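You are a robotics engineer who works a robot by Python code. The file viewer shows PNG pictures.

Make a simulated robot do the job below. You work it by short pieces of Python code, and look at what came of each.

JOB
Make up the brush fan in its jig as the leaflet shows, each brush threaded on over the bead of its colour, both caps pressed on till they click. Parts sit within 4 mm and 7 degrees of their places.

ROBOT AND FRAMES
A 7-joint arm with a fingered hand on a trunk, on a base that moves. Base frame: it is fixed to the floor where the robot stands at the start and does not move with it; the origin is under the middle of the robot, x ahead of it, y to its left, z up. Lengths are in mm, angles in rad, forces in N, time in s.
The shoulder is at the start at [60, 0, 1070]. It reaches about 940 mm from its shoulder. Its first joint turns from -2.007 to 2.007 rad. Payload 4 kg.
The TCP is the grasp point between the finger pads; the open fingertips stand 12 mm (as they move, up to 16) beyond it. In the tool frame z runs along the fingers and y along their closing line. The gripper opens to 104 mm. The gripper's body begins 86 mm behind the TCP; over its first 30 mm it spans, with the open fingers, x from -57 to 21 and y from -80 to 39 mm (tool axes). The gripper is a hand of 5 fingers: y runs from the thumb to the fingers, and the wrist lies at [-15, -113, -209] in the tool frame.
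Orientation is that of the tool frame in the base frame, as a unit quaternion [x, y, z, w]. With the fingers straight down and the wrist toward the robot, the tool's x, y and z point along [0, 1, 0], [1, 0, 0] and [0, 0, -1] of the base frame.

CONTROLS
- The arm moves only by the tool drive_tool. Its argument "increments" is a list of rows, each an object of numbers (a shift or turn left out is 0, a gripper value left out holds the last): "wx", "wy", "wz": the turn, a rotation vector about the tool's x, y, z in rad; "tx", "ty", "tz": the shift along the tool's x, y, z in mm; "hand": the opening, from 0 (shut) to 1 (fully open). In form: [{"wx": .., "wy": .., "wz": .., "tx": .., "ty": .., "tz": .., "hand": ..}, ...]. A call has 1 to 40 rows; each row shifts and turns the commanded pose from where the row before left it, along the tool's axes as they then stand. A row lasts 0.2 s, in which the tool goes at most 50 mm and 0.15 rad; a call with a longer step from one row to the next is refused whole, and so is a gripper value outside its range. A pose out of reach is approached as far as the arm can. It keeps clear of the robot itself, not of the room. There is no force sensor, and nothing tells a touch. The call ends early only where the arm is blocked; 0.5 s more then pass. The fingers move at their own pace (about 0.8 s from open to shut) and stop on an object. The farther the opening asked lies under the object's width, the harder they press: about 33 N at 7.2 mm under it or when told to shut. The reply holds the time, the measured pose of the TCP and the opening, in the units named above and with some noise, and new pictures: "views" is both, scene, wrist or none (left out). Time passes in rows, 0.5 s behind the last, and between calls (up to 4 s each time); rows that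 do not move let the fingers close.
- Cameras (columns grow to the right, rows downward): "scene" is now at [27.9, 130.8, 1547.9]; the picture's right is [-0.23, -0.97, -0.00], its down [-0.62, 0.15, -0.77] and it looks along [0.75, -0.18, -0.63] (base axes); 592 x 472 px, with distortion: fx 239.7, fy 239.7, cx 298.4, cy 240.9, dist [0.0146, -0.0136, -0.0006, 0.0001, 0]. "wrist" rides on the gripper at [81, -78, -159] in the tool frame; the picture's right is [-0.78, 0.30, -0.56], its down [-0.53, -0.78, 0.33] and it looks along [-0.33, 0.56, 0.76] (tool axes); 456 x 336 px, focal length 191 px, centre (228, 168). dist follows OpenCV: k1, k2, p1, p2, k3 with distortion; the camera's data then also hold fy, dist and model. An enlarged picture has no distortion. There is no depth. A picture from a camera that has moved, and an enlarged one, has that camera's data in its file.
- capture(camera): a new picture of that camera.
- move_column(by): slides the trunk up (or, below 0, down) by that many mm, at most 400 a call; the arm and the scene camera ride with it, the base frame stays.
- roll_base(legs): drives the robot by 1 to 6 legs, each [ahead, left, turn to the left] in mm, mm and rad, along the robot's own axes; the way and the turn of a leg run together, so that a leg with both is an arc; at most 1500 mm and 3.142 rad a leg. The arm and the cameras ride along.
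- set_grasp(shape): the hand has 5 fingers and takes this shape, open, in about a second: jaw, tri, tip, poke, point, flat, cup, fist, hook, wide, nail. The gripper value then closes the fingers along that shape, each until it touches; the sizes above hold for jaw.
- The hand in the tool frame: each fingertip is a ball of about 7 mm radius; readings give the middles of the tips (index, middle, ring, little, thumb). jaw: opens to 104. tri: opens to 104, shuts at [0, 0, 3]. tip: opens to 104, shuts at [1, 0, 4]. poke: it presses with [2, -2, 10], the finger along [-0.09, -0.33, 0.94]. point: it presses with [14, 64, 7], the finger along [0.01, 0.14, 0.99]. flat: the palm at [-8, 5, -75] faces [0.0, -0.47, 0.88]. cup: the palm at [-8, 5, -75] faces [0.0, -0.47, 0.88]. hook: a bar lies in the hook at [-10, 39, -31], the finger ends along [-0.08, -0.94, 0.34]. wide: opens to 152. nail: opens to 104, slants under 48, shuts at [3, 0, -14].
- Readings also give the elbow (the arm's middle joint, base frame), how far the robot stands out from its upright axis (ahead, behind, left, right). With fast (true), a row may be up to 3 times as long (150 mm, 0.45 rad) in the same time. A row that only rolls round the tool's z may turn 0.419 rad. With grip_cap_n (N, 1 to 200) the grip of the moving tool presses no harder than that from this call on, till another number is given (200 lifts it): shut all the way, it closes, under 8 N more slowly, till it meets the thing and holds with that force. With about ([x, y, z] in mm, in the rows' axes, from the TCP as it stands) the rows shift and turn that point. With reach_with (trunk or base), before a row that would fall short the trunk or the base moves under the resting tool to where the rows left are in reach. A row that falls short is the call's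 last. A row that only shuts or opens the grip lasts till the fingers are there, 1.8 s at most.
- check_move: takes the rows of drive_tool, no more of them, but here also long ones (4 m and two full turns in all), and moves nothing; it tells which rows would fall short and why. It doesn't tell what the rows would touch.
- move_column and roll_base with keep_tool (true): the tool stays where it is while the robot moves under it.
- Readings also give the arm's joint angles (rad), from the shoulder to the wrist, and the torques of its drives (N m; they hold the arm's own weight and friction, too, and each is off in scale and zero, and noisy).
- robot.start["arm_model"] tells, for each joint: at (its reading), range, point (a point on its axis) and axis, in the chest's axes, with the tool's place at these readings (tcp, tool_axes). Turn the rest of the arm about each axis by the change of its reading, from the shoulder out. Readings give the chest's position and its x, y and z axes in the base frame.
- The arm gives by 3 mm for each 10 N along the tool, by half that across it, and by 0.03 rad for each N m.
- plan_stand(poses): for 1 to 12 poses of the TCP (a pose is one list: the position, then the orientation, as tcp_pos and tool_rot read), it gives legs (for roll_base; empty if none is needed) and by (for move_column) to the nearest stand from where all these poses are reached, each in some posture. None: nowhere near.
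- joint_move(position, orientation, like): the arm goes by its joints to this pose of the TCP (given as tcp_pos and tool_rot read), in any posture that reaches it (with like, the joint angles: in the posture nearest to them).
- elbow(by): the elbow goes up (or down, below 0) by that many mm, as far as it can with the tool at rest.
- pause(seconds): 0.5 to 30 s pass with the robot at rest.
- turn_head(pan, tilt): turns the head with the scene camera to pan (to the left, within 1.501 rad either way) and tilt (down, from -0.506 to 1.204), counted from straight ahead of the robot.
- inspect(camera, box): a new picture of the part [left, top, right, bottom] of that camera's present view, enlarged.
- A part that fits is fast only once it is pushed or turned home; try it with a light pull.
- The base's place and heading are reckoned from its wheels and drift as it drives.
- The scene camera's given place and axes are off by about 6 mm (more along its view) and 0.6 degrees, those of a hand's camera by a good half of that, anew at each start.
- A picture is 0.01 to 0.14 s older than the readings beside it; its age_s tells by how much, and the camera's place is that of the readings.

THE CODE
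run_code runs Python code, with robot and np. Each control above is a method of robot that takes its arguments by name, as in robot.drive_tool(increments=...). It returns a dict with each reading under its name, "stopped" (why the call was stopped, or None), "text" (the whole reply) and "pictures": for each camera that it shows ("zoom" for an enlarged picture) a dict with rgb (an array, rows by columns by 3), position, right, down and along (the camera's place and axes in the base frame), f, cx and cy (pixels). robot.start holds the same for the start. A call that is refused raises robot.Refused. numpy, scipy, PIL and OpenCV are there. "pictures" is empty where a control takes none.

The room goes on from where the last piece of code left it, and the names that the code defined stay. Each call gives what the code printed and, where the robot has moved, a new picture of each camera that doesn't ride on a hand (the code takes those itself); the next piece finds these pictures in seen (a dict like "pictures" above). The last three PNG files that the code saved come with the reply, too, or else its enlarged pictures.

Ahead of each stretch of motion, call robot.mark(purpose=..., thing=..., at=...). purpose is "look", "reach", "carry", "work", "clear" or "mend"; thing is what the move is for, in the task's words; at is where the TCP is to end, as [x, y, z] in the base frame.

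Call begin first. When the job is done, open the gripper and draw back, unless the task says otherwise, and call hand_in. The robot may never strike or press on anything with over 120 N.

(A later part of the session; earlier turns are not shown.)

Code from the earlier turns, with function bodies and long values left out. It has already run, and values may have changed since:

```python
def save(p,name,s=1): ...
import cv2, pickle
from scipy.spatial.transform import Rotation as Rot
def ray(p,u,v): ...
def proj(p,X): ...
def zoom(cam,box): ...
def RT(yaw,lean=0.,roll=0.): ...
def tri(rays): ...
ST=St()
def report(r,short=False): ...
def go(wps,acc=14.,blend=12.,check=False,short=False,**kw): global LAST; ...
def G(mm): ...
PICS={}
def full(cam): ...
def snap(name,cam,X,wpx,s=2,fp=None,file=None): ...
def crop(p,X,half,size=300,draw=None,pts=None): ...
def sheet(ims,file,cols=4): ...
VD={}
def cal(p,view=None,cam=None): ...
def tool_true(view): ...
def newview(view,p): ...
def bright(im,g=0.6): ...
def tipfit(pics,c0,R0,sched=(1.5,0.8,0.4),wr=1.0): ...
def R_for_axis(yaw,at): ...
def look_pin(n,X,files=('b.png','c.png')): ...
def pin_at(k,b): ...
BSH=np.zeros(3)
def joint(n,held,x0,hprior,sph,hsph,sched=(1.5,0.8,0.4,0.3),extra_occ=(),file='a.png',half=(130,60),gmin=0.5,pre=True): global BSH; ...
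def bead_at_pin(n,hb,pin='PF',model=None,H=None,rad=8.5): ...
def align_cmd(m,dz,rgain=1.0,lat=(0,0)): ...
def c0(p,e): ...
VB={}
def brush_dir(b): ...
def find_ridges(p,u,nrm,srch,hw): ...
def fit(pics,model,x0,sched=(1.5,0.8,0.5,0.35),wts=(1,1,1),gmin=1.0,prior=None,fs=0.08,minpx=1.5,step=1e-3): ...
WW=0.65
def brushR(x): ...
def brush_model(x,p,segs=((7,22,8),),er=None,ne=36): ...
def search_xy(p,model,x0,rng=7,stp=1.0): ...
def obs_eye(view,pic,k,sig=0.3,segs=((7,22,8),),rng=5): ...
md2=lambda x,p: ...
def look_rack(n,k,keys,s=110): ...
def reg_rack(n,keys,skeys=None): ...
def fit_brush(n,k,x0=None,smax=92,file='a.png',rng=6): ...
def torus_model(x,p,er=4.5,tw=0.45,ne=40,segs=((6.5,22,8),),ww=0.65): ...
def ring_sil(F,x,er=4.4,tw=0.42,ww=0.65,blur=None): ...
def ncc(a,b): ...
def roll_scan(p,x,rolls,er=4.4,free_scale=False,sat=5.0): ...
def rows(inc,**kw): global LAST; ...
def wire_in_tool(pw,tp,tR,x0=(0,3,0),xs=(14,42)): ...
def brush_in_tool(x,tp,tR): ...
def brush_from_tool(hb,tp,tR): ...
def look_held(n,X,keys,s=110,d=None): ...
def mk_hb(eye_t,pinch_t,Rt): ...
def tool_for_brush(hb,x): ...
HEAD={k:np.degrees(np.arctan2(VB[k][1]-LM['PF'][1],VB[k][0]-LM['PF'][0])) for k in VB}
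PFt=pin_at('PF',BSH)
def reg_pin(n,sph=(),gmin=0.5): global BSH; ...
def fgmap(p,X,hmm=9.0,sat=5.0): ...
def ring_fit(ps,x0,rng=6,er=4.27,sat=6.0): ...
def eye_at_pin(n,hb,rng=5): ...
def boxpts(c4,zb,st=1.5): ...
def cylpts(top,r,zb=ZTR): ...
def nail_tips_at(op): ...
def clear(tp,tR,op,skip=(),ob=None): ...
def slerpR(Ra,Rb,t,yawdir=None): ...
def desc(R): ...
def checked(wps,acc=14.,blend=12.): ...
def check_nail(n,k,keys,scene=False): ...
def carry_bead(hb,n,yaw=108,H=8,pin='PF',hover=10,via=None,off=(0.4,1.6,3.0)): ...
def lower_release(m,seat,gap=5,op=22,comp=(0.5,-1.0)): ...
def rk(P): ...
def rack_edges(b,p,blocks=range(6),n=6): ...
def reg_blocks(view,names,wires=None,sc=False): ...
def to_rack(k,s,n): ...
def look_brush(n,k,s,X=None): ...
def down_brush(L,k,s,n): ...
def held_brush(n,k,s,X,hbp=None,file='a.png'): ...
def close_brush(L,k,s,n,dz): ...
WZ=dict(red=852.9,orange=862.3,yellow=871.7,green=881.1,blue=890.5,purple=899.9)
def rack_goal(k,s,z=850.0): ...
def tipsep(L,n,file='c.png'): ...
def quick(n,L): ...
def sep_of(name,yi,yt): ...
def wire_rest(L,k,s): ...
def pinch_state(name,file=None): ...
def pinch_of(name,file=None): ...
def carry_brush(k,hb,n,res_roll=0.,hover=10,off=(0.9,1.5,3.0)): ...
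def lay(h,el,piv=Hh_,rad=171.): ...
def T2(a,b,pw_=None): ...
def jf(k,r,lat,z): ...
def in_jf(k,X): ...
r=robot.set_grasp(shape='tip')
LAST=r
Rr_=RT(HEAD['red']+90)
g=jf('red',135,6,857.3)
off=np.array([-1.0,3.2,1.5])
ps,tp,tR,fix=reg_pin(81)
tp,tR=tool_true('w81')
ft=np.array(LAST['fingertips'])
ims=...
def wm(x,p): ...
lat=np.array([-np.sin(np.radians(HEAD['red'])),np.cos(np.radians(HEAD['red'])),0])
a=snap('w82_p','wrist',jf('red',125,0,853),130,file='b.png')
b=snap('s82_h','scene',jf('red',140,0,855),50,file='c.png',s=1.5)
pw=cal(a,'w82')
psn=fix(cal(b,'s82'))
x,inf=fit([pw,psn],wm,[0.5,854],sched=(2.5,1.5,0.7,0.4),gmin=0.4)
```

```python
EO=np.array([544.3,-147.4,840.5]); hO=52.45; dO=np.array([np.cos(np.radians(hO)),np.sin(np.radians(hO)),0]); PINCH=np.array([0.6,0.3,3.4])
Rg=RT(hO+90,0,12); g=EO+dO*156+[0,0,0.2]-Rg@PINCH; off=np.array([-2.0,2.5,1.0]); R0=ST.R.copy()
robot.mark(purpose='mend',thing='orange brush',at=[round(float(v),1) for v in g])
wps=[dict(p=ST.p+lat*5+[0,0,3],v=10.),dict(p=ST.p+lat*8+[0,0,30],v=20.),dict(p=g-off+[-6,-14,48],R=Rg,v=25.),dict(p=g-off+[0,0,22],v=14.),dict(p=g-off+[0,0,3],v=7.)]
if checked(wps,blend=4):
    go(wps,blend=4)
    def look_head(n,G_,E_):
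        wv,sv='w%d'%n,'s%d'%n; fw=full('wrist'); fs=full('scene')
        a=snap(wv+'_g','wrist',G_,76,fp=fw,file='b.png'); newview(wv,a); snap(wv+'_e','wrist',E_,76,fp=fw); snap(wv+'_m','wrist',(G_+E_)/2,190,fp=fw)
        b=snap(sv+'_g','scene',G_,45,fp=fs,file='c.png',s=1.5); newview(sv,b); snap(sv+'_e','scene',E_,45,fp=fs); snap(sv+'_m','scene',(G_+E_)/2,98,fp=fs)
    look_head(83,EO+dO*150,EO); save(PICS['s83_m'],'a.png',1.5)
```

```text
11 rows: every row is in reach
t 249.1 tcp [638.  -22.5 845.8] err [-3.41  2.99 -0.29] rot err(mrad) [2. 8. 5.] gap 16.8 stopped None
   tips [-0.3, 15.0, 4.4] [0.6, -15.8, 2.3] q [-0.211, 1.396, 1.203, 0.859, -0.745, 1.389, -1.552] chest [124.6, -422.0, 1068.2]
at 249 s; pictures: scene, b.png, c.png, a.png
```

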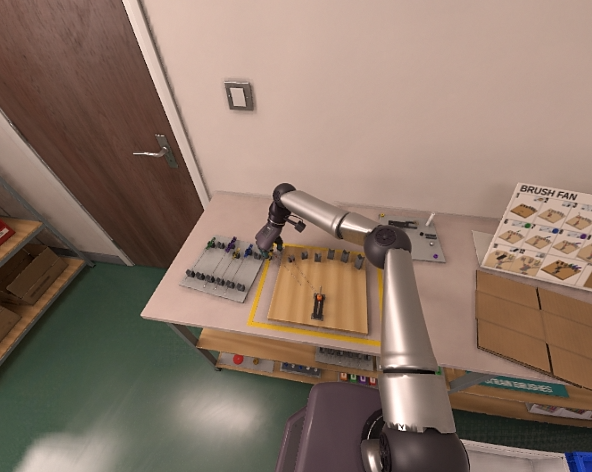

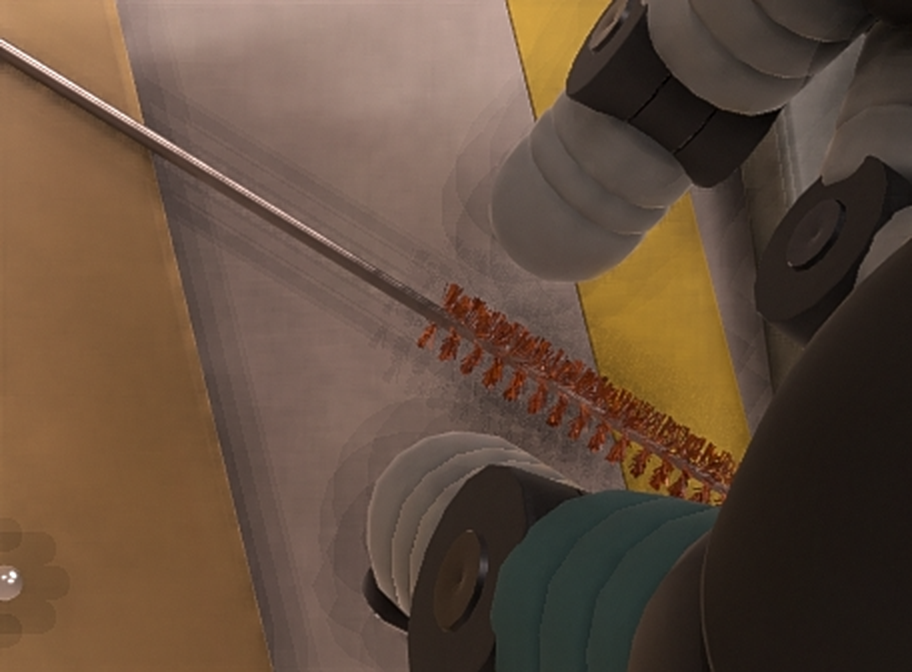

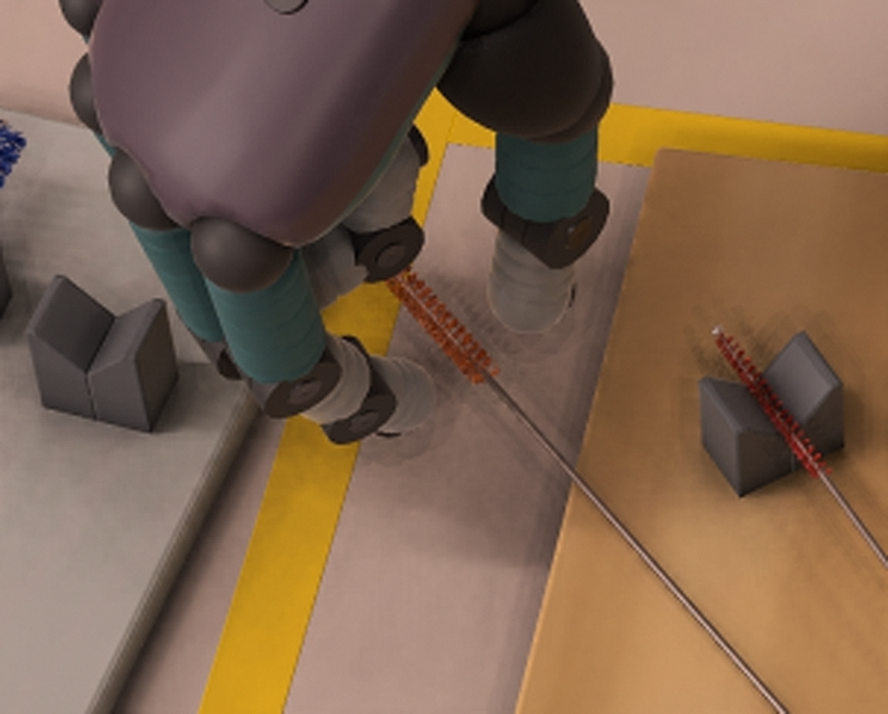

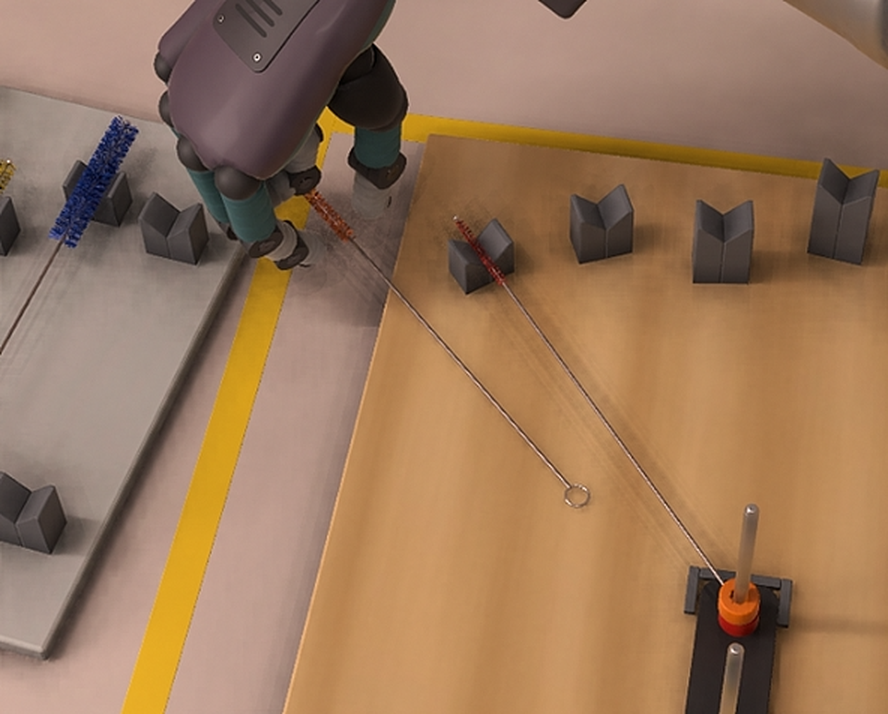

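```python
def tips_vs_wire(n,E_,d_,s,srange,file='a.png',pw=None,ps_=None,tool=None):
    wv,sv='w%d'%n,'s%d'%n; tp,tR=tool or tool_true(wv); pw=pw or cal(PICS[wv+'_g'],wv); ps_=ps_ or cal(PICS[sv+'_g'],sv); ft=np.array(LAST['fingertips']); ims=[]; C=[]
    for j,ax,R0 in ((0,[0.2,-0.6,0.8],6.8),(4,[0.2,0.6,0.8],7.85)):
        c=tp+tR@ft[j]
        for p in (pw,ps_): p['_ax']=tR@np.array(ax); p['_th']=0.1
        x,inf,md=tipfit([pw,ps_],c,R0,sched=(2,1.2,0.7,0.4)); C.append(x[:3]); print(j,'tool',tR.T@(x[:3]-tp),round(x[3],2),inf['per']); ims+=[bright(crop(p,c,h,350,draw=md(x,p)[0])) for p,h in ((pw,80),(ps_,55))]
    l_=np.array([-d_[1],d_[0],0])
    def wm(x,p):
        X=E_+np.outer(np.linspace(*srange,16),d_)+l_*x[0]+[0,0,x[1]]; return X,np.tile(d_,(16,1)),np.ones(16),np.full(16,WW)
    x,inf=fit([pw,ps_],wm,[0,0],sched=(2.5,1.5,0.7,0.4),gmin=0.4); W=E_+d_*s+l_*x[0]+[0,0,x[1]]; print('wire off',x,inf['per'],'grasp point in tool',tR.T@(W-tp),'against the tips',tR.T@(W-(C[0]+C[1])/2))
    sheet(ims,file,4); return W,C,tp,tR
W,C,tp,tR=tips_vs_wire(83,EO,dO,156,(122,145))
pw=cal(PICS['w83_g'],'w83'); ps_=cal(PICS['s83_g'],'s83'); X,e=tri([ray(pw,436/2,314/2),ray(ps_,488/1.5,377/1.5)]); print('bristles start',tR.T@(X-tp),e,(X-EO)@dO)
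```

```text
0 tool [ 0.5  14.82  3.33] 6.66 [(23, 23), (16, 23)]
4 tool [ -0.2  -15.92   2.44] 7.95 [(16, 23), (16, 23)]
wire off [-0.03  0.98] [(15, 16), (7, 16)] grasp point in tool [-1.07 -0.07  4.57] against the tips [-1.22  0.48  1.68]
bristles start [7.81 0.16 4.81] [0.09, 0.09] 147.1174675937612
at 249 s; pictures: a.png
```

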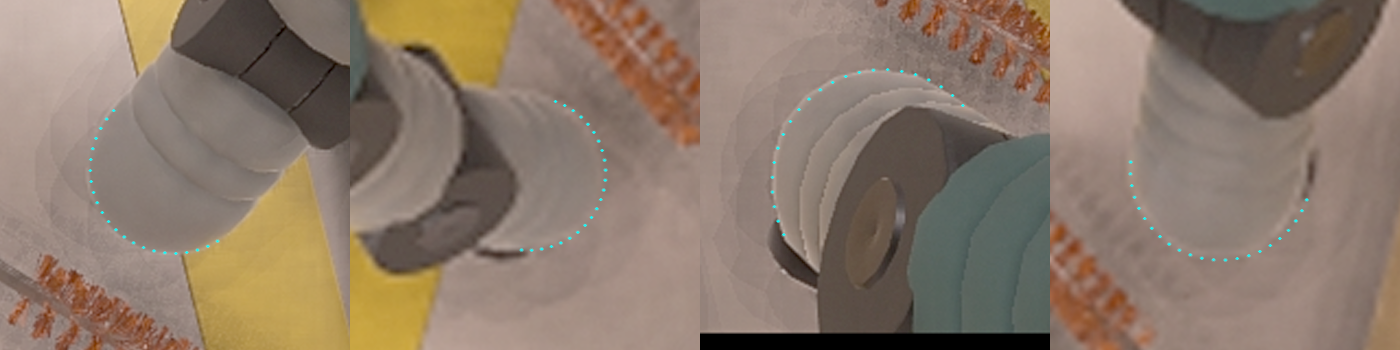

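```python
rows([dict(tz=1.8,tx=-0.7),dict(hand=0.0)],grip_cap_n=4)
a0=zoom('wrist',[178,160,254,216])
robot.mark(purpose='carry',thing='orange brush',at=[644,-135,866])
go(dict(p=ST.p+[0,0,12],v=6.))
look_head(84,EO+dO*150+[0,0,12],EO+[0,0,8])
xo=ring_fit([cal(PICS['w84_e'],'w84'),cal(PICS['s84_e'],'s84')],np.r_[EO+[0,0,8],np.radians(hO),0,0],rng=9); tp,tR=tool_true('w84'); print('eye in tool',tR.T@(xo[:3]-tp))
a1=zoom('wrist',[178,160,254,216]); sheet([cv2.resize(a['rgb'],(684,504)) for a in (a0,a1)],'b.png',2); save(PICS['s84_m'],'a.png',1.5)
```

```text
t 250.6 tcp [640.6 -20.9 843.7] err [-1.54  4.27 -0.63] rot err(mrad) [2. 8. 5.] gap 3.3 stopped None
   tips [1.5, 7.3, 4.4] [-0.1, -8.6, 2.0] q [-0.218, 1.401, 1.201, 0.845, -0.745, 1.393, -1.557] chest [124.6, -422.0, 1068.2]
[[1.5, 7.3, 4.4], [-8.8, -3.2, -50.5], [-24.8, -7.2, -59.1], [-36.0, -7.8, -65.3], [-0.1, -8.6, 2.0]]
t 251.7 tcp [638.9 -20.9 855.9] err [-3.24  4.27 -0.43] rot err(mrad) [2. 9. 4.] gap 2.8 stopped None
   tips [2.4, 7.2, 4.0] [-0.1, -8.6, 2.0] q [-0.216, 1.382, 1.206, 0.843, -0.735, 1.41, -1.553] chest [124.6, -422.1, 1068.2]
ring [ 556.03 -156.54  853.95] roll -7.0 ncc [np.float64(0.71), np.float64(0.66)] rays [0.0, 0.0]
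eye in tool [158.06 -12.63   6.87]
at 252 s; pictures: scene, c.png, b.png, a.png
```

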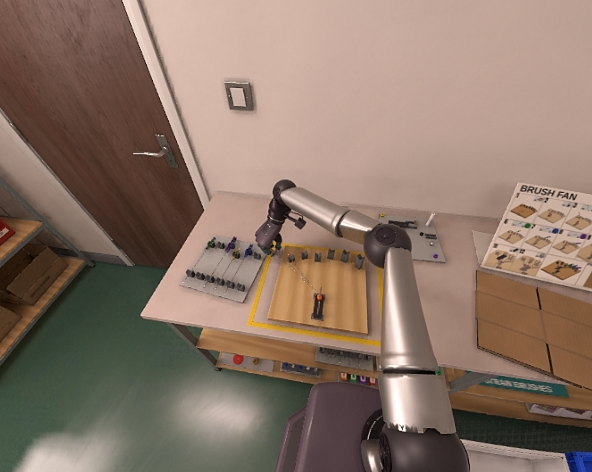

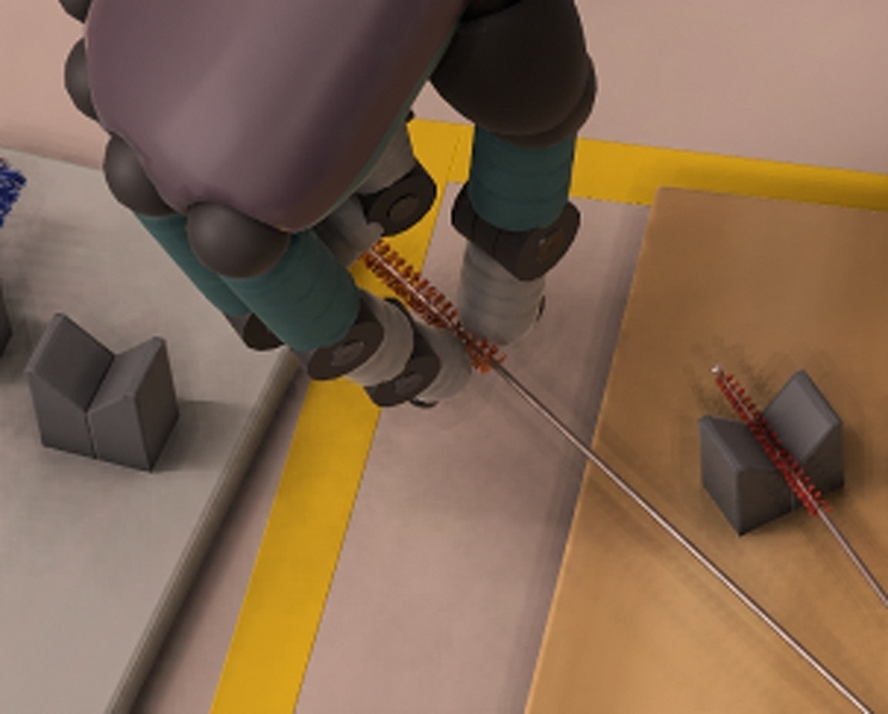

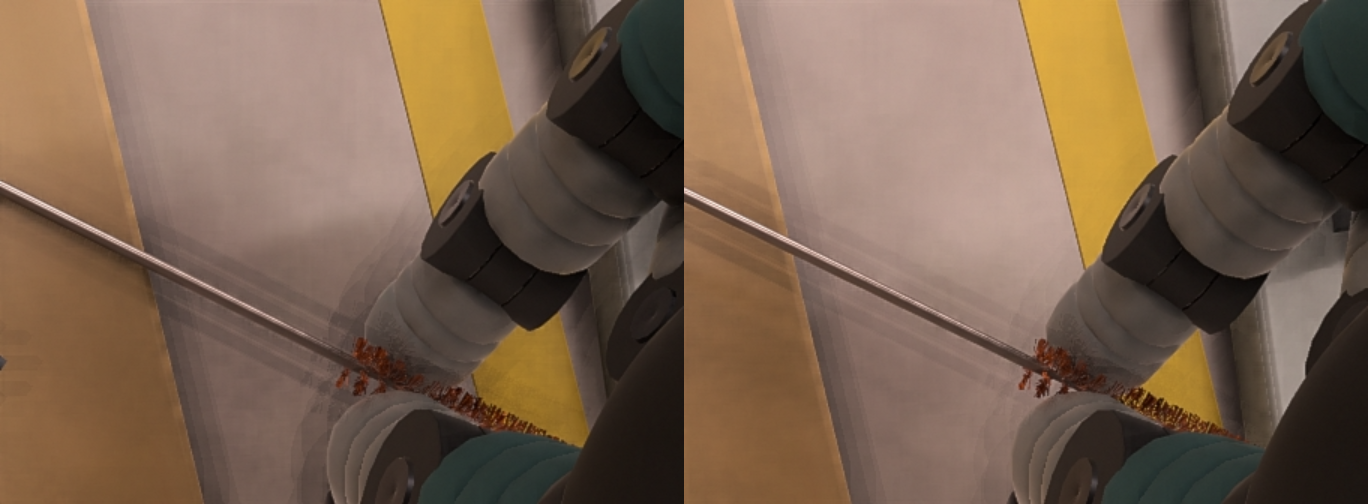

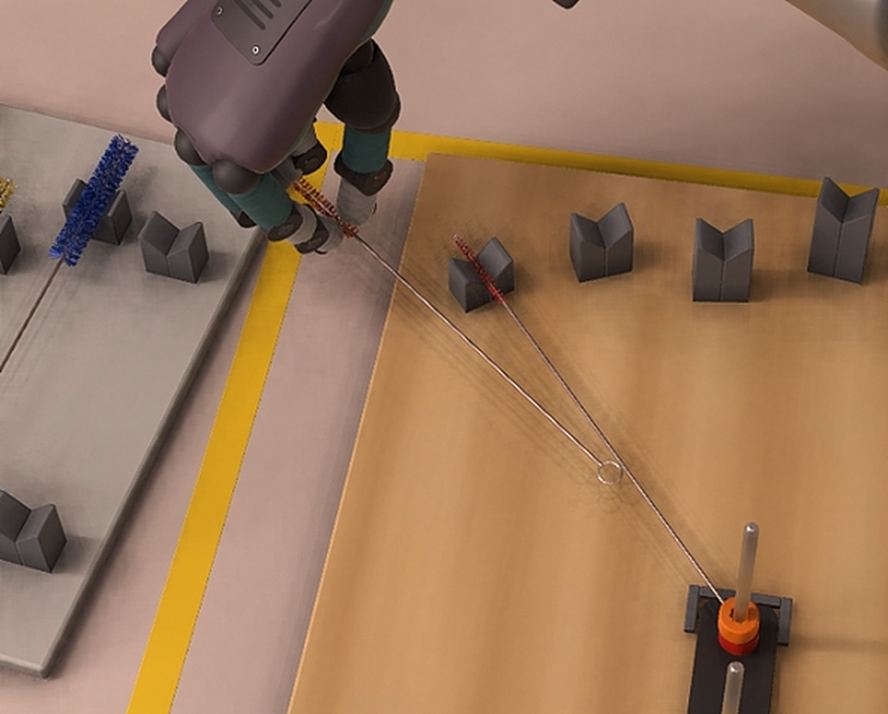

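```python
def eye_tool(n,X,h,rng=8):
    wv,sv='w%d'%n,'s%d'%n; fw=full('wrist'); fs=full('scene')
    a=snap(wv+'_e','wrist',X,76,fp=fw); newview(wv,a); b=snap(sv+'_e','scene',X,45,fp=fs); newview(sv,b)
    ps=[cal(a,wv),cal(b,sv)]; x=ring_fit(ps,np.r_[X,np.radians(h),0,0],rng=rng); tp,tR=tool_true(wv); e=tR.T@(x[:3]-tp)
    o=tR.T@(ps[0]['position']-tp); d=e-o; print('t',LAST['clock'],'eye in tool',e,'on the plane z=5',(o+d*(5-o[2])/d[2])[:2])
    return x,tp,tR,sheet([crop(p,x[:3],hh,400) for p,hh in zip(ps,(90,60))],'a.png',2)
go(dict(p=ST.p+[-3,3,16],v=8.))
x,tp,tR,_=eye_tool(85,xo[:3]+[-2,1,16],58,rng=10)
r=robot.pause(seconds=2.5); LAST=r; report(r)
x,tp,tR,_=eye_tool(86,x[:3],58,rng=5)
a1=zoom('wrist',[178,160,254,216]); save(a1,'b.png',2)
```

```text
t 252.9 tcp [636.3 -19.4 872.6] err [-2.84  2.77  0.27] rot err(mrad) [2. 8. 5.] gap 2.8 stopped None
   tips [2.4, 7.2, 4.0] [-0.1, -8.6, 2.0] q [-0.218, 1.356, 1.211, 0.85, -0.723, 1.424, -1.538] chest [124.6, -422.0, 1068.2]
ring [ 552.76 -154.9   869.55] roll -9.8 ncc [np.float64(0.94), np.float64(0.65)] rays [0.23, 0.23]
t 252.9 eye in tool [157.7  -12.49   6.75] on the plane z=5 [156.86 -13.19]
t 255.4 tcp [636.4 -19.5 872.6] err [-2.74  2.67  0.27] rot err(mrad) [2. 9. 4.] gap 2.7 stopped None
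   tips [1.9, 6.6, 4.1] [0.4, -9.7, 3.5] q [-0.218, 1.356, 1.211, 0.85, -0.723, 1.424, -1.538] chest [124.6, -422.0, 1068.2]
ring [ 545.75 -151.02  868.35] roll -7.0 ncc [np.float64(0.91), np.float64(0.78)] rays [0.02, 0.02]
t 255.4 eye in tool [158.7   -4.37   6.33] on the plane z=5 [158.05  -4.97]
at 255 s; pictures: scene, a.png, b.png
```

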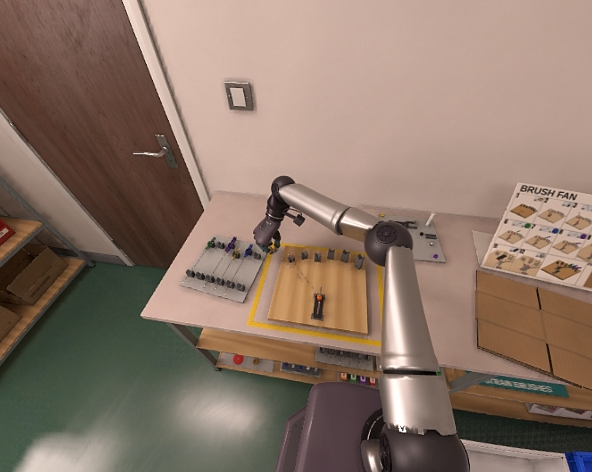

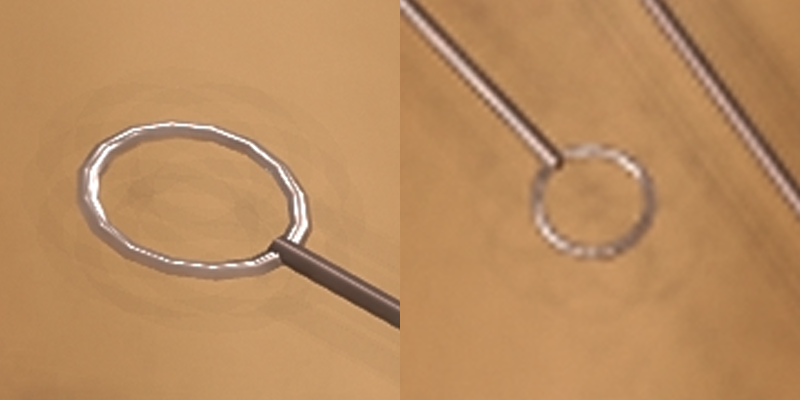

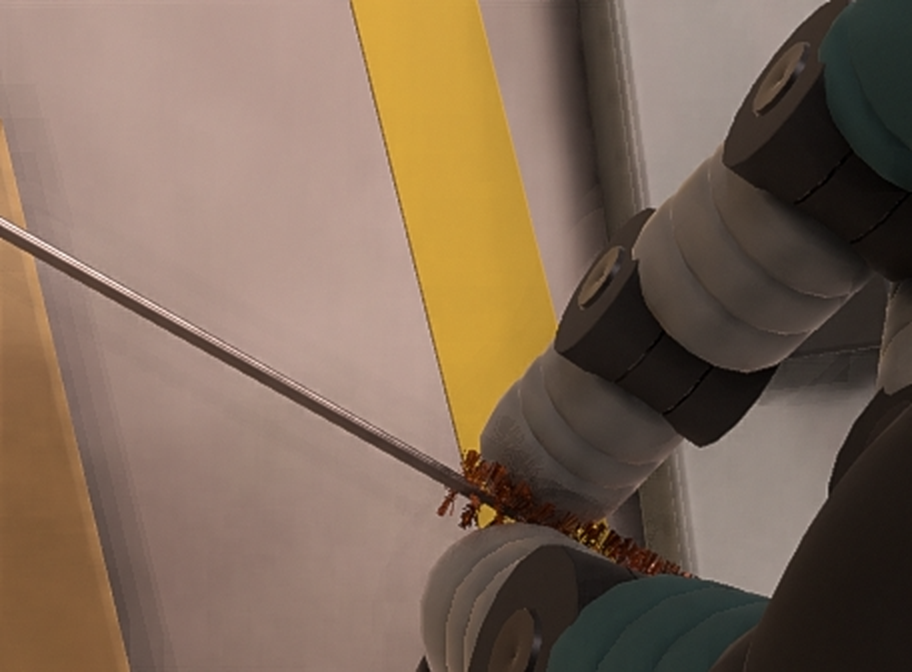

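```python
e,Rt=brush_in_tool(x,tp,tR); hbO=mk_hb(e,[1,-1.3,3.6],Rt); print(hbO)
def carry_brush(k,hb,n,res_roll=0.,hover=9,off=(-0.5,2.5,0.8),pitch=0.):
    P=pin_at('PF',BSH); pt,Rt=tool_for_brush(hb,np.r_[P+[0,0,hover],np.radians(HEAD[k]),np.radians(pitch),np.radians(res_roll)]); print('tool at jig',pt,desc(Rt))
    R0=ST.R.copy(); p0=ST.p.copy(); pt=pt-off
    wps=[dict(p=p0+[0,-3,35],v=25.),dict(p=np.r_[(p0*0.7+pt*0.3)[:2],948],R=slerpR(R0,Rt,0.3),v=36.),dict(p=pt+[0,18,12],R=slerpR(R0,Rt,0.97),v=36.),dict(p=pt,R=Rt,v=15.)]
    if not checked(wps+[dict(p=np.r_[pt[:2],WZ[k]+3])],acc=9): return
    go(wps,acc=9); look_pin(n,P+[0,0,6]); return True
if carry_brush('orange',hbO,87,res_roll=-7): m=eye_at_pin(87,hbO,rng=9)
```

```text
(array([158.7 ,  -4.37,   6.33]), array([[-1.  ,  0.02,  0.02],
       [ 0.02,  1.  , -0.08],
       [-0.02, -0.08, -1.  ]]))
tool at jig [ 644.52 -133.11  933.09] (119.24086521572278, array([ 0.78, 11.44,  0.16]))
13 rows: every row is in reach
t 257.7 tcp [ 643.  -132.5  934. ] err [-2.02  3.11  1.71] rot err(mrad) [-0.  8.  7.] gap 1.6 stopped None
   tips [1.9, 6.6, 4.1] [0.4, -9.7, 3.5] q [0.168, 1.159, 1.258, 1.237, -0.648, 1.265, -1.197] chest [124.8, -423.2, 1069.5]
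reg [-1.49  0.25 -1.54 -2.54  6.2   0.06  0.31 -0.09 -0.69 -0.01 -0.26 -0.03] [(65, 152), (69, 152), (117, 152), (135, 152)] tool-cmd [-0.78  1.8   3.86]
ring [ 511.16 -220.84  931.66] roll -3.6 ncc [np.float64(0.73), np.float64(0.87)] rays [0.02, 0.02]
eye - pin tip [ 2.36 -5.7  10.83] eye in tool [158.62  -8.84   8.23] expected [158.7   -4.37   6.33]
at 258 s; pictures: scene, b.png, c.png, a.png
```

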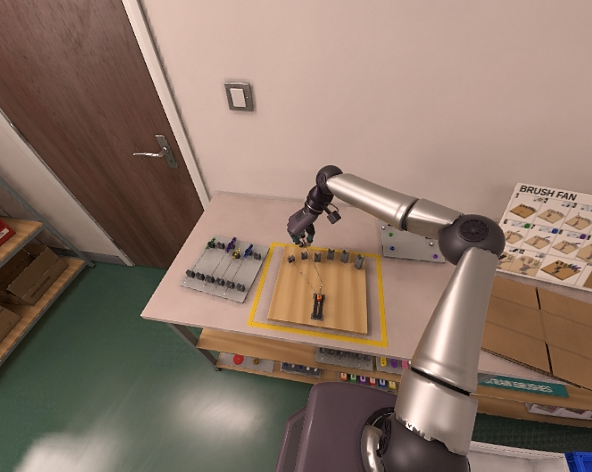

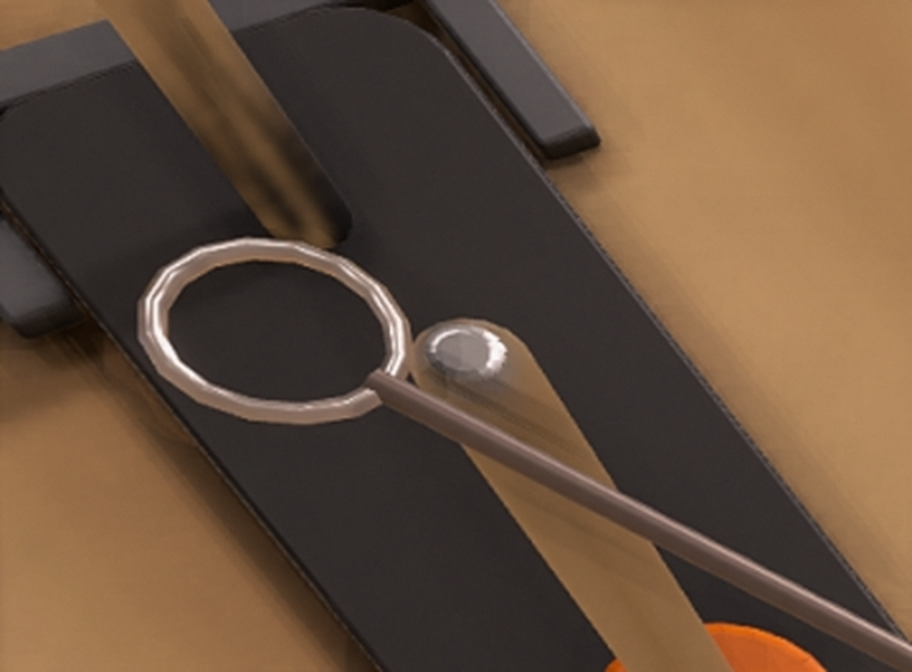

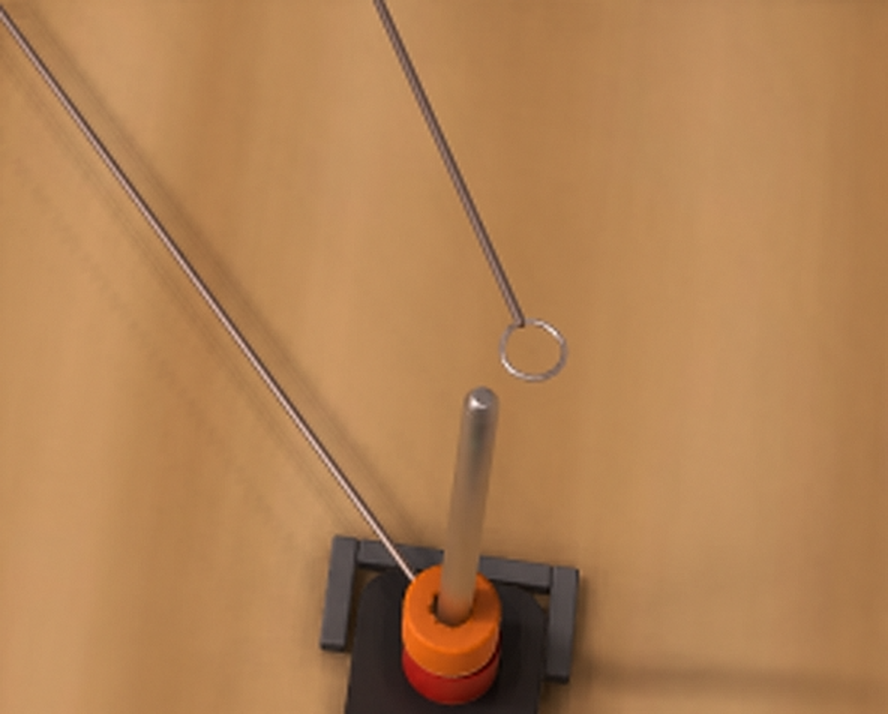

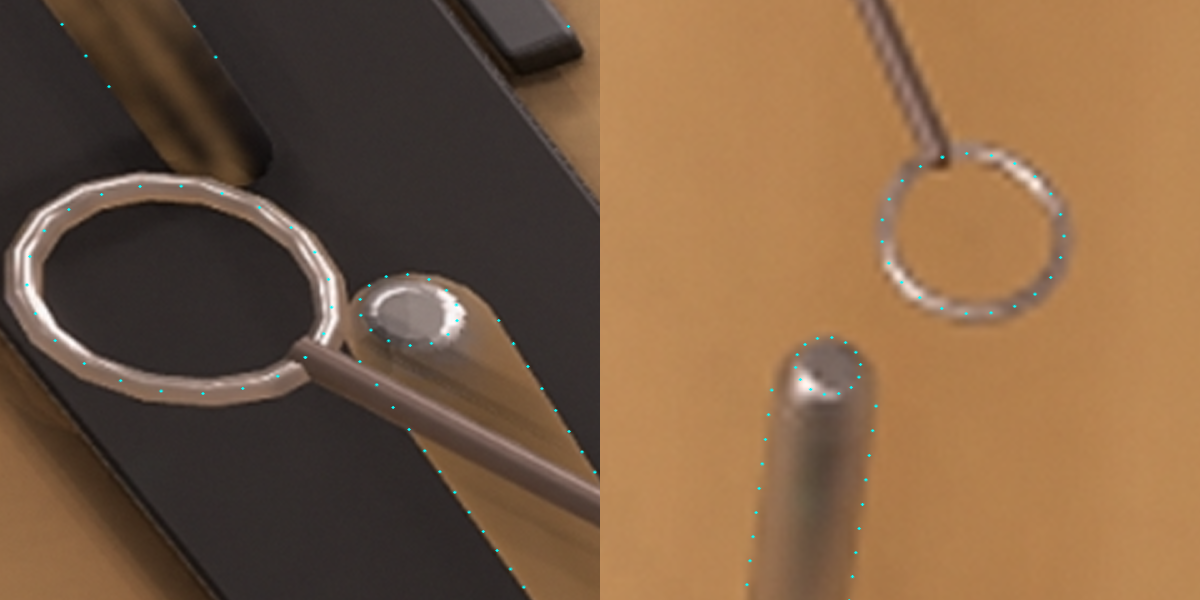

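```python
def aim_eye(m,k,dz,pinch_t=(1,-1.3,3.6),latoff=-0.3):
    """command that puts the eye dz over the pin tip, the pinch over the V's axis, the brush level"""
    eye=m['x'][:3]; pc=m['tp']+m['tR']@np.array(pinch_t); v=pc-eye; Lg=np.linalg.norm(v)
    ge=m['pin']+[0,0,dz]; gv=jf(k,Lg,latoff,ge[2])-ge; w=np.cross(v/Lg,gv/np.linalg.norm(gv)); dR=Rot.from_rotvec(w).as_matrix()
    print('pinch in the V frame',in_jf(k,pc),'turn',np.degrees(w))
    return ST.p+ge+dR@(m['tp']-eye)-m['tp'],dR@ST.R
pc,Rc=aim_eye(m,'orange',3.5); go(dict(p=pc,R=Rc,v=8.))
hbO=brush_in_tool(m['x'],m['tp'],m['tR']); look_pin(88,m['pin']+[0,0,2]); m=eye_at_pin(88,hbO,rng=6)
```

```text
pinch in the V frame [156.91  -0.28 932.87] turn [-0.22  0.38 -2.22]
t 258.5 tcp [ 645.7 -131.7  925.8] err [-0.27  3.44  2.07] rot err(mrad) [ 2. 12. 11.] gap 1.6 stopped None
   tips [1.9, 6.6, 4.1] [0.4, -9.7, 3.5] q [0.164, 1.169, 1.243, 1.237, -0.648, 1.246, -1.175] chest [124.9, -423.2, 1069.5]
reg [-0.85  0.02 -1.06  0.39  5.89  1.53  0.21 -0.09 -0.59  0.08 -0.23 -0.03] [(61, 152), (79, 152), (117, 152), (136, 152)] tool-cmd [0.04 1.23 3.57]
ring [ 509.97 -216.57  924.43] roll -4.6 ncc [np.float64(0.66), np.float64(0.8)] rays [0.02, 0.02]
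eye - pin tip [ 1.09 -1.46  3.6 ] eye in tool [158.74  -8.83   8.39] expected [158.62  -8.84   8.23]
at 259 s; pictures: scene, b.png, c.png, a.png
```

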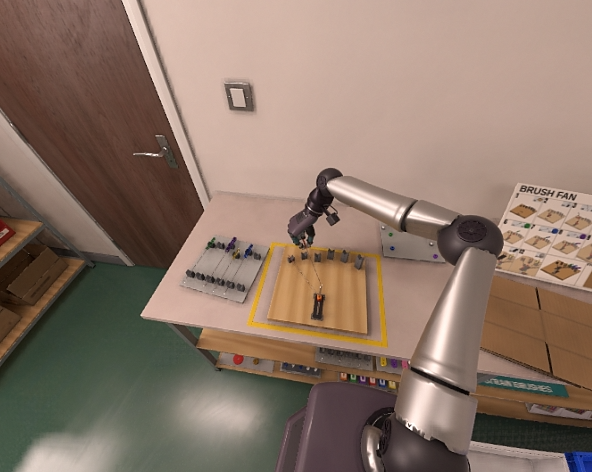

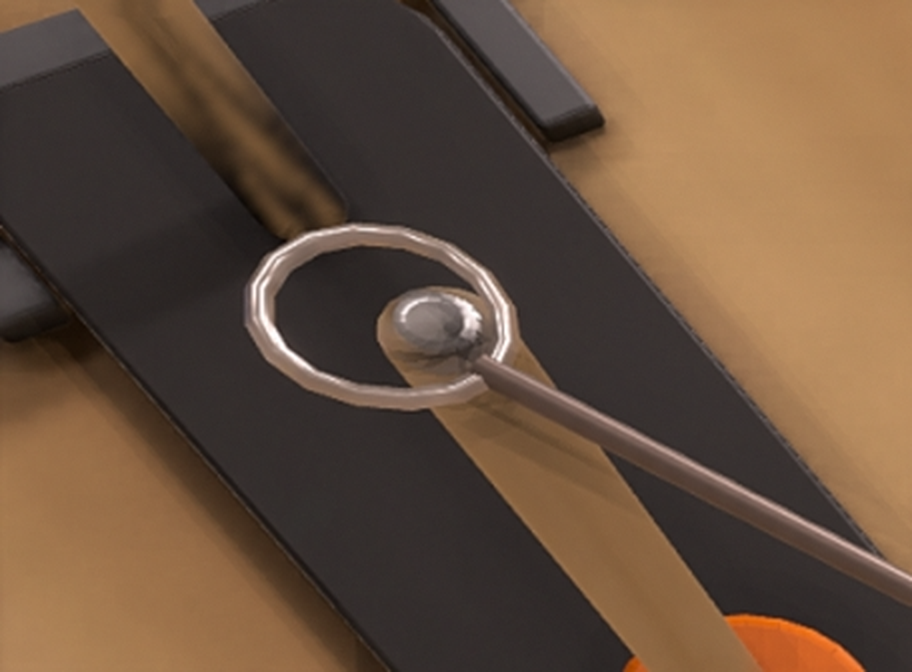

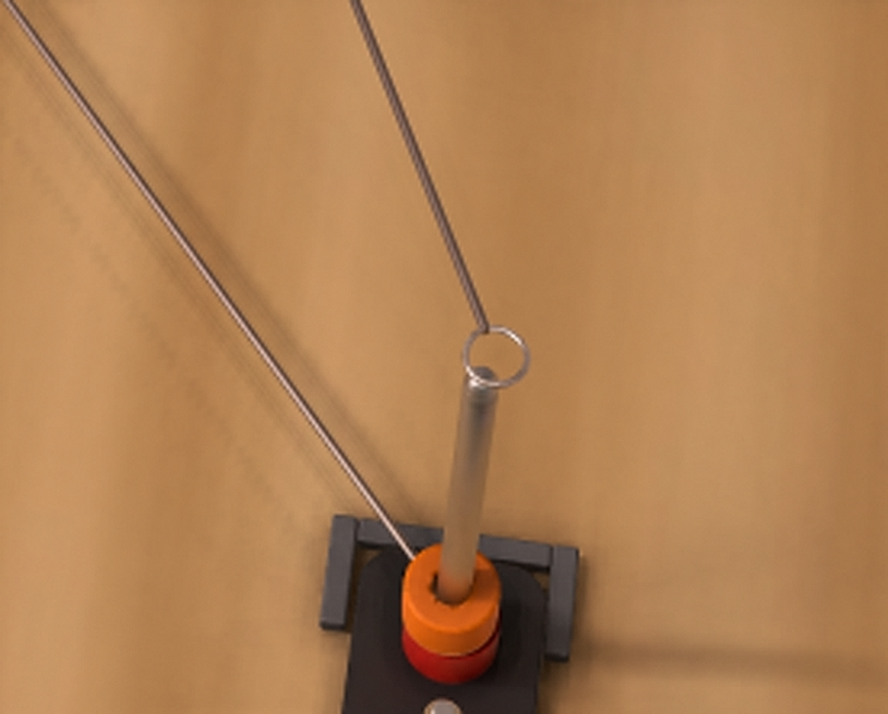

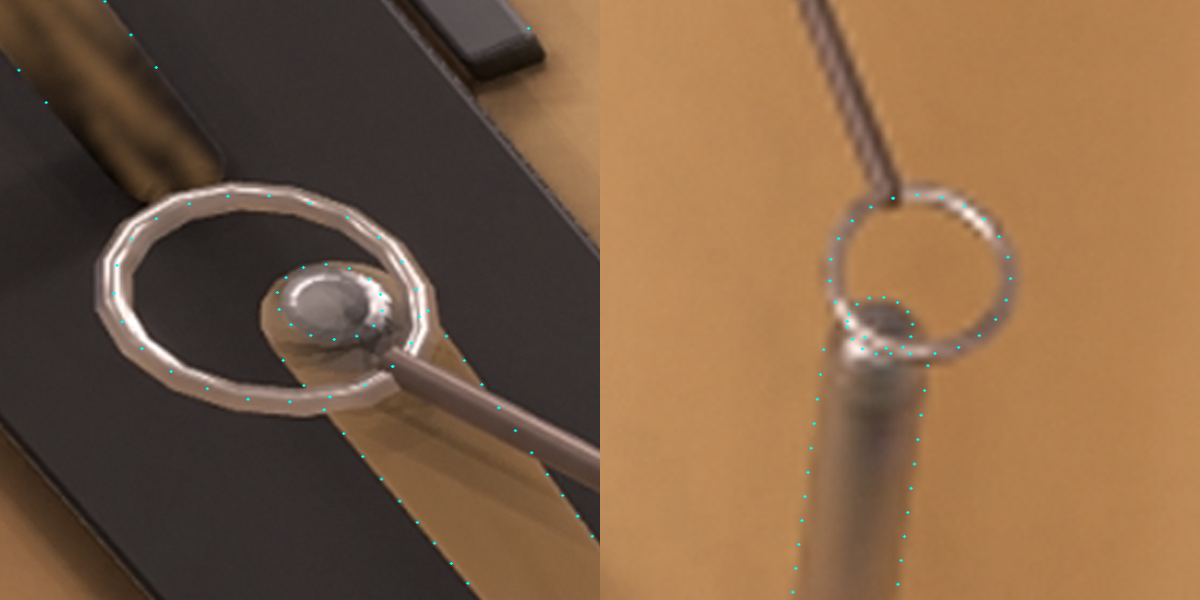

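```python
def thread_eye(m,n,k,depth=7):
    d=m['pin']-m['x'][:3]
    go([dict(p=ST.p+[d[0],d[1],d[2]+2.2],v=3.),dict(p=ST.p+d+[0,0,-depth],v=4.)],blend=0.4)
    hb=brush_in_tool(m['x'],m['tp'],m['tR']); look_pin(n,m['pin']+[0,0,-5]); m=eye_at_pin(n,hb,rng=3); print('pinch in the V frame',in_jf(k,m['tp']+m['tR']@[1,-1.3,3.6])); return m
m=thread_eye(m,89,'orange')
```

```text
t 259.8 tcp [ 643.8 -129.1  913. ] err [-1.08  4.58 -0.14] rot err(mrad) [ 2. 12. 11.] gap 1.6 stopped None
   tips [1.9, 6.6, 4.1] [0.4, -9.7, 3.5] q [0.159, 1.183, 1.229, 1.244, -0.654, 1.223, -1.173] chest [124.8, -423.2, 1069.5]
reg [-0.26  0.46 -0.68 -1.21  5.04  0.54  0.32 -0.13 -0.7   0.06 -0.27 -0.04] [(56, 152), (79, 152), (115, 152), (130, 152)] tool-cmd [-0.04  2.53  2.58]
ring [ 509.23 -214.31  913.24] roll -6.7 ncc [np.float64(0.57), np.float64(0.66)] rays [0.12, 0.12]
eye - pin tip [ 0.35  0.86 -7.59] eye in tool [158.6   -9.73   8.07] expected [158.74  -8.83   8.39]
pinch in the V frame [158.62   1.81 912.45]
at 260 s; pictures: scene, b.png, c.png, a.png
```

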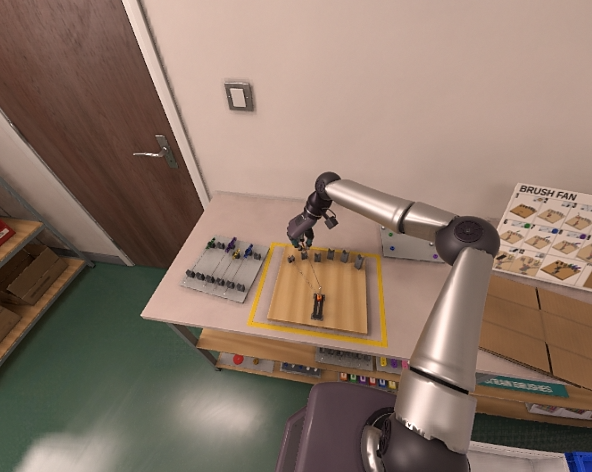

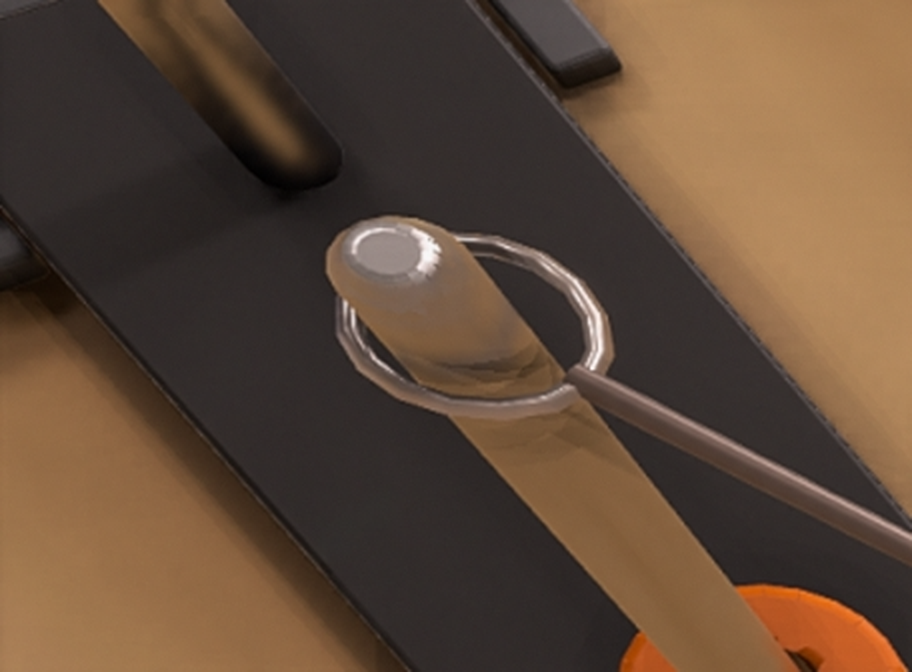

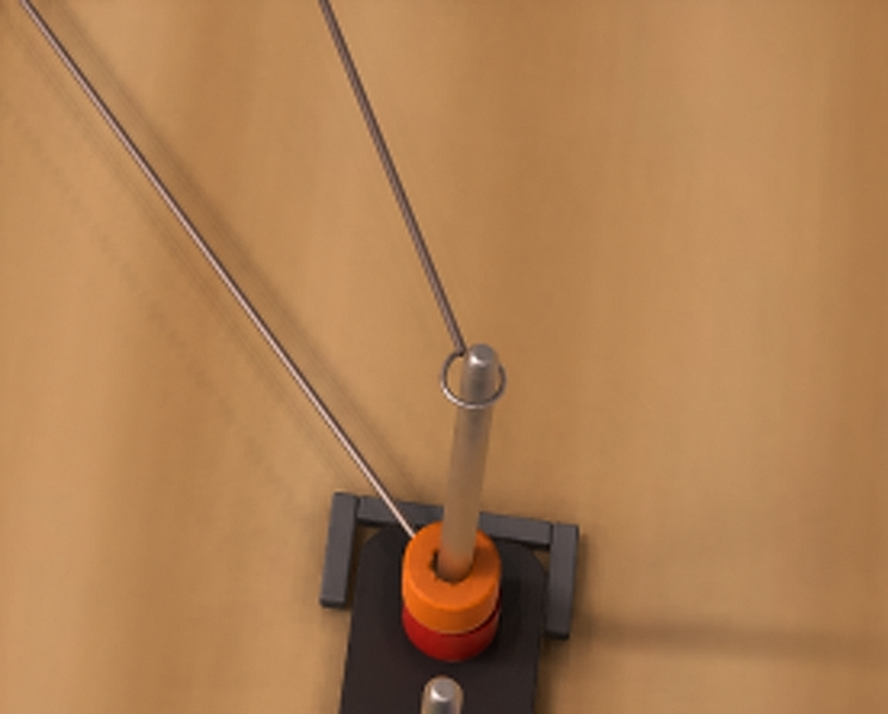

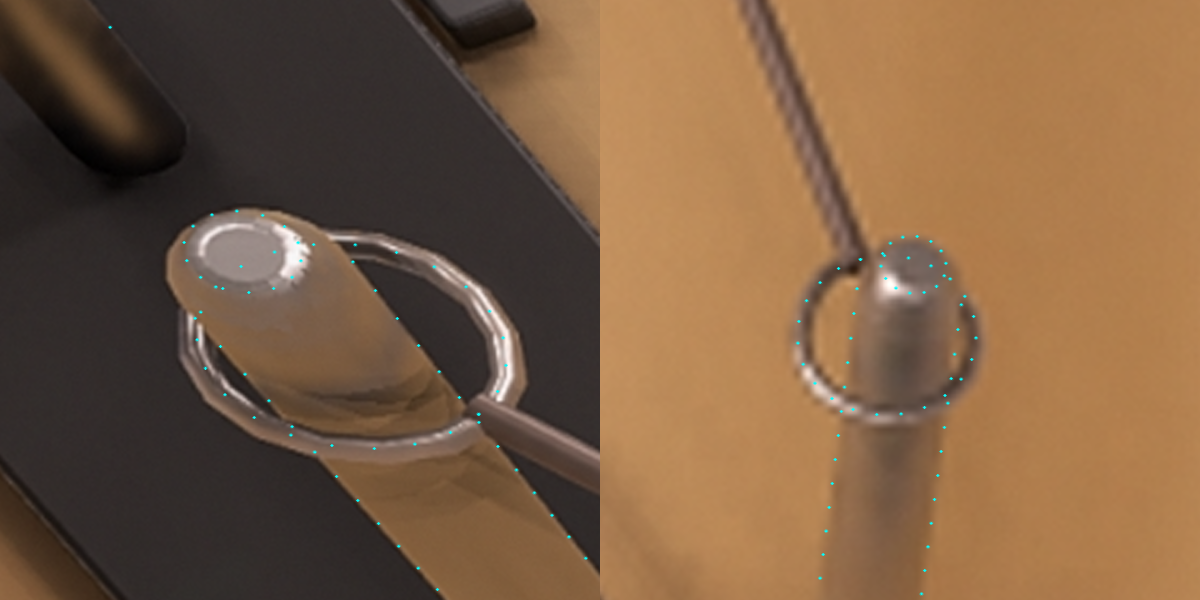

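```python
def jv(k,a,l,z=0.):
    h=np.radians(HEAD[k]); return np.array([a*np.cos(h)-l*np.sin(h),a*np.sin(h)+l*np.cos(h),z])
dz=WZ['orange']+9-912.8; dv=jv('orange',-1.2,-3.0)
go([dict(p=ST.p+dv*0.6+[0,0,dz*0.4],v=12.),dict(p=ST.p+dv+[0,0,dz],v=12.)],blend=3,acc=6)
def look_seat(n,k,hb,zg,s):
    look_pin(n,np.r_[PFt[:2],zg],files=('b.png',None)); ps,tp,tR,fix=reg_pin(n); x=ring_fit(ps[:2],brush_from_tool(hb,tp,tR),rng=2.5)
    wv,sv='w%d'%n,'s%d'%n; G_=jf(k,s,0,zg); a=snap(wv+'_h','wrist',G_,110,file='a.png'); b=snap(sv+'_h','scene',G_,45,file='c.png',s=1.5)
    pw,ps_=fix(cal(a,wv)),fix(cal(b,sv))
    def wm(v,p):
        r=np.linspace(s-45,s-14,16); X=np.array([jf(k,q,v[0]*q/s,x[2]+(v[1]-x[2])*q/s) for q in r]); return X,np.tile((X[-1]-X[0])/31,(16,1)),np.ones(16),np.full(16,WW)
    pv=in_jf(k,tp+tR@[1,-1.3,3.6]); v,inf=fit([pw,ps_],wm,[pv[1],pv[2]],sched=(2.5,1.5,0.7,0.4),gmin=0.4)
    print('eye',in_jf(k,x[:3]),'pinch',pv,'wire at the pinch',v,inf['per'],'seat',WZ[k]); return dict(x=x,tp=tp,tR=tR,pv=pv,v=v)
hbO=brush_in_tool(m['x'],m['tp'],m['tR']); q=look_seat(90,'orange',hbO,871,158)
```

```text
t 261.2 tcp [ 644.4 -133.5  870.7] err [-0.96  3.37 -0.94] rot err(mrad) [-0. 14. 11.] gap 1.6 stopped None
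   tips [1.9, 6.6, 4.1] [0.4, -9.7, 3.5] q [0.164, 1.248, 1.201, 1.269, -0.7, 1.161, -1.185] chest [124.8, -423.2, 1069.7]
reg [ 1.29 -1.07  0.46 -2.1   6.66  0.73  0.24 -0.09 -0.66 -0.07 -0.25  0.01] [(24, 152), (108, 152), (72, 152), (133, 152)] tool-cmd [-1.41  2.24  0.57]
ring [ 508.07 -215.39  876.9 ] roll -1.8 ncc [np.float64(0.5), np.float64(0.35)] rays [0.19, 0.19]
eye [ -0.73   0.08 876.9 ] pinch [156.17  -0.88 868.94] wire at the pinch [ -0.77 868.94] [(16, 16), (16, 16)] seat 862.3
at 261 s; pictures: scene, b.png, a.png, c.png
```

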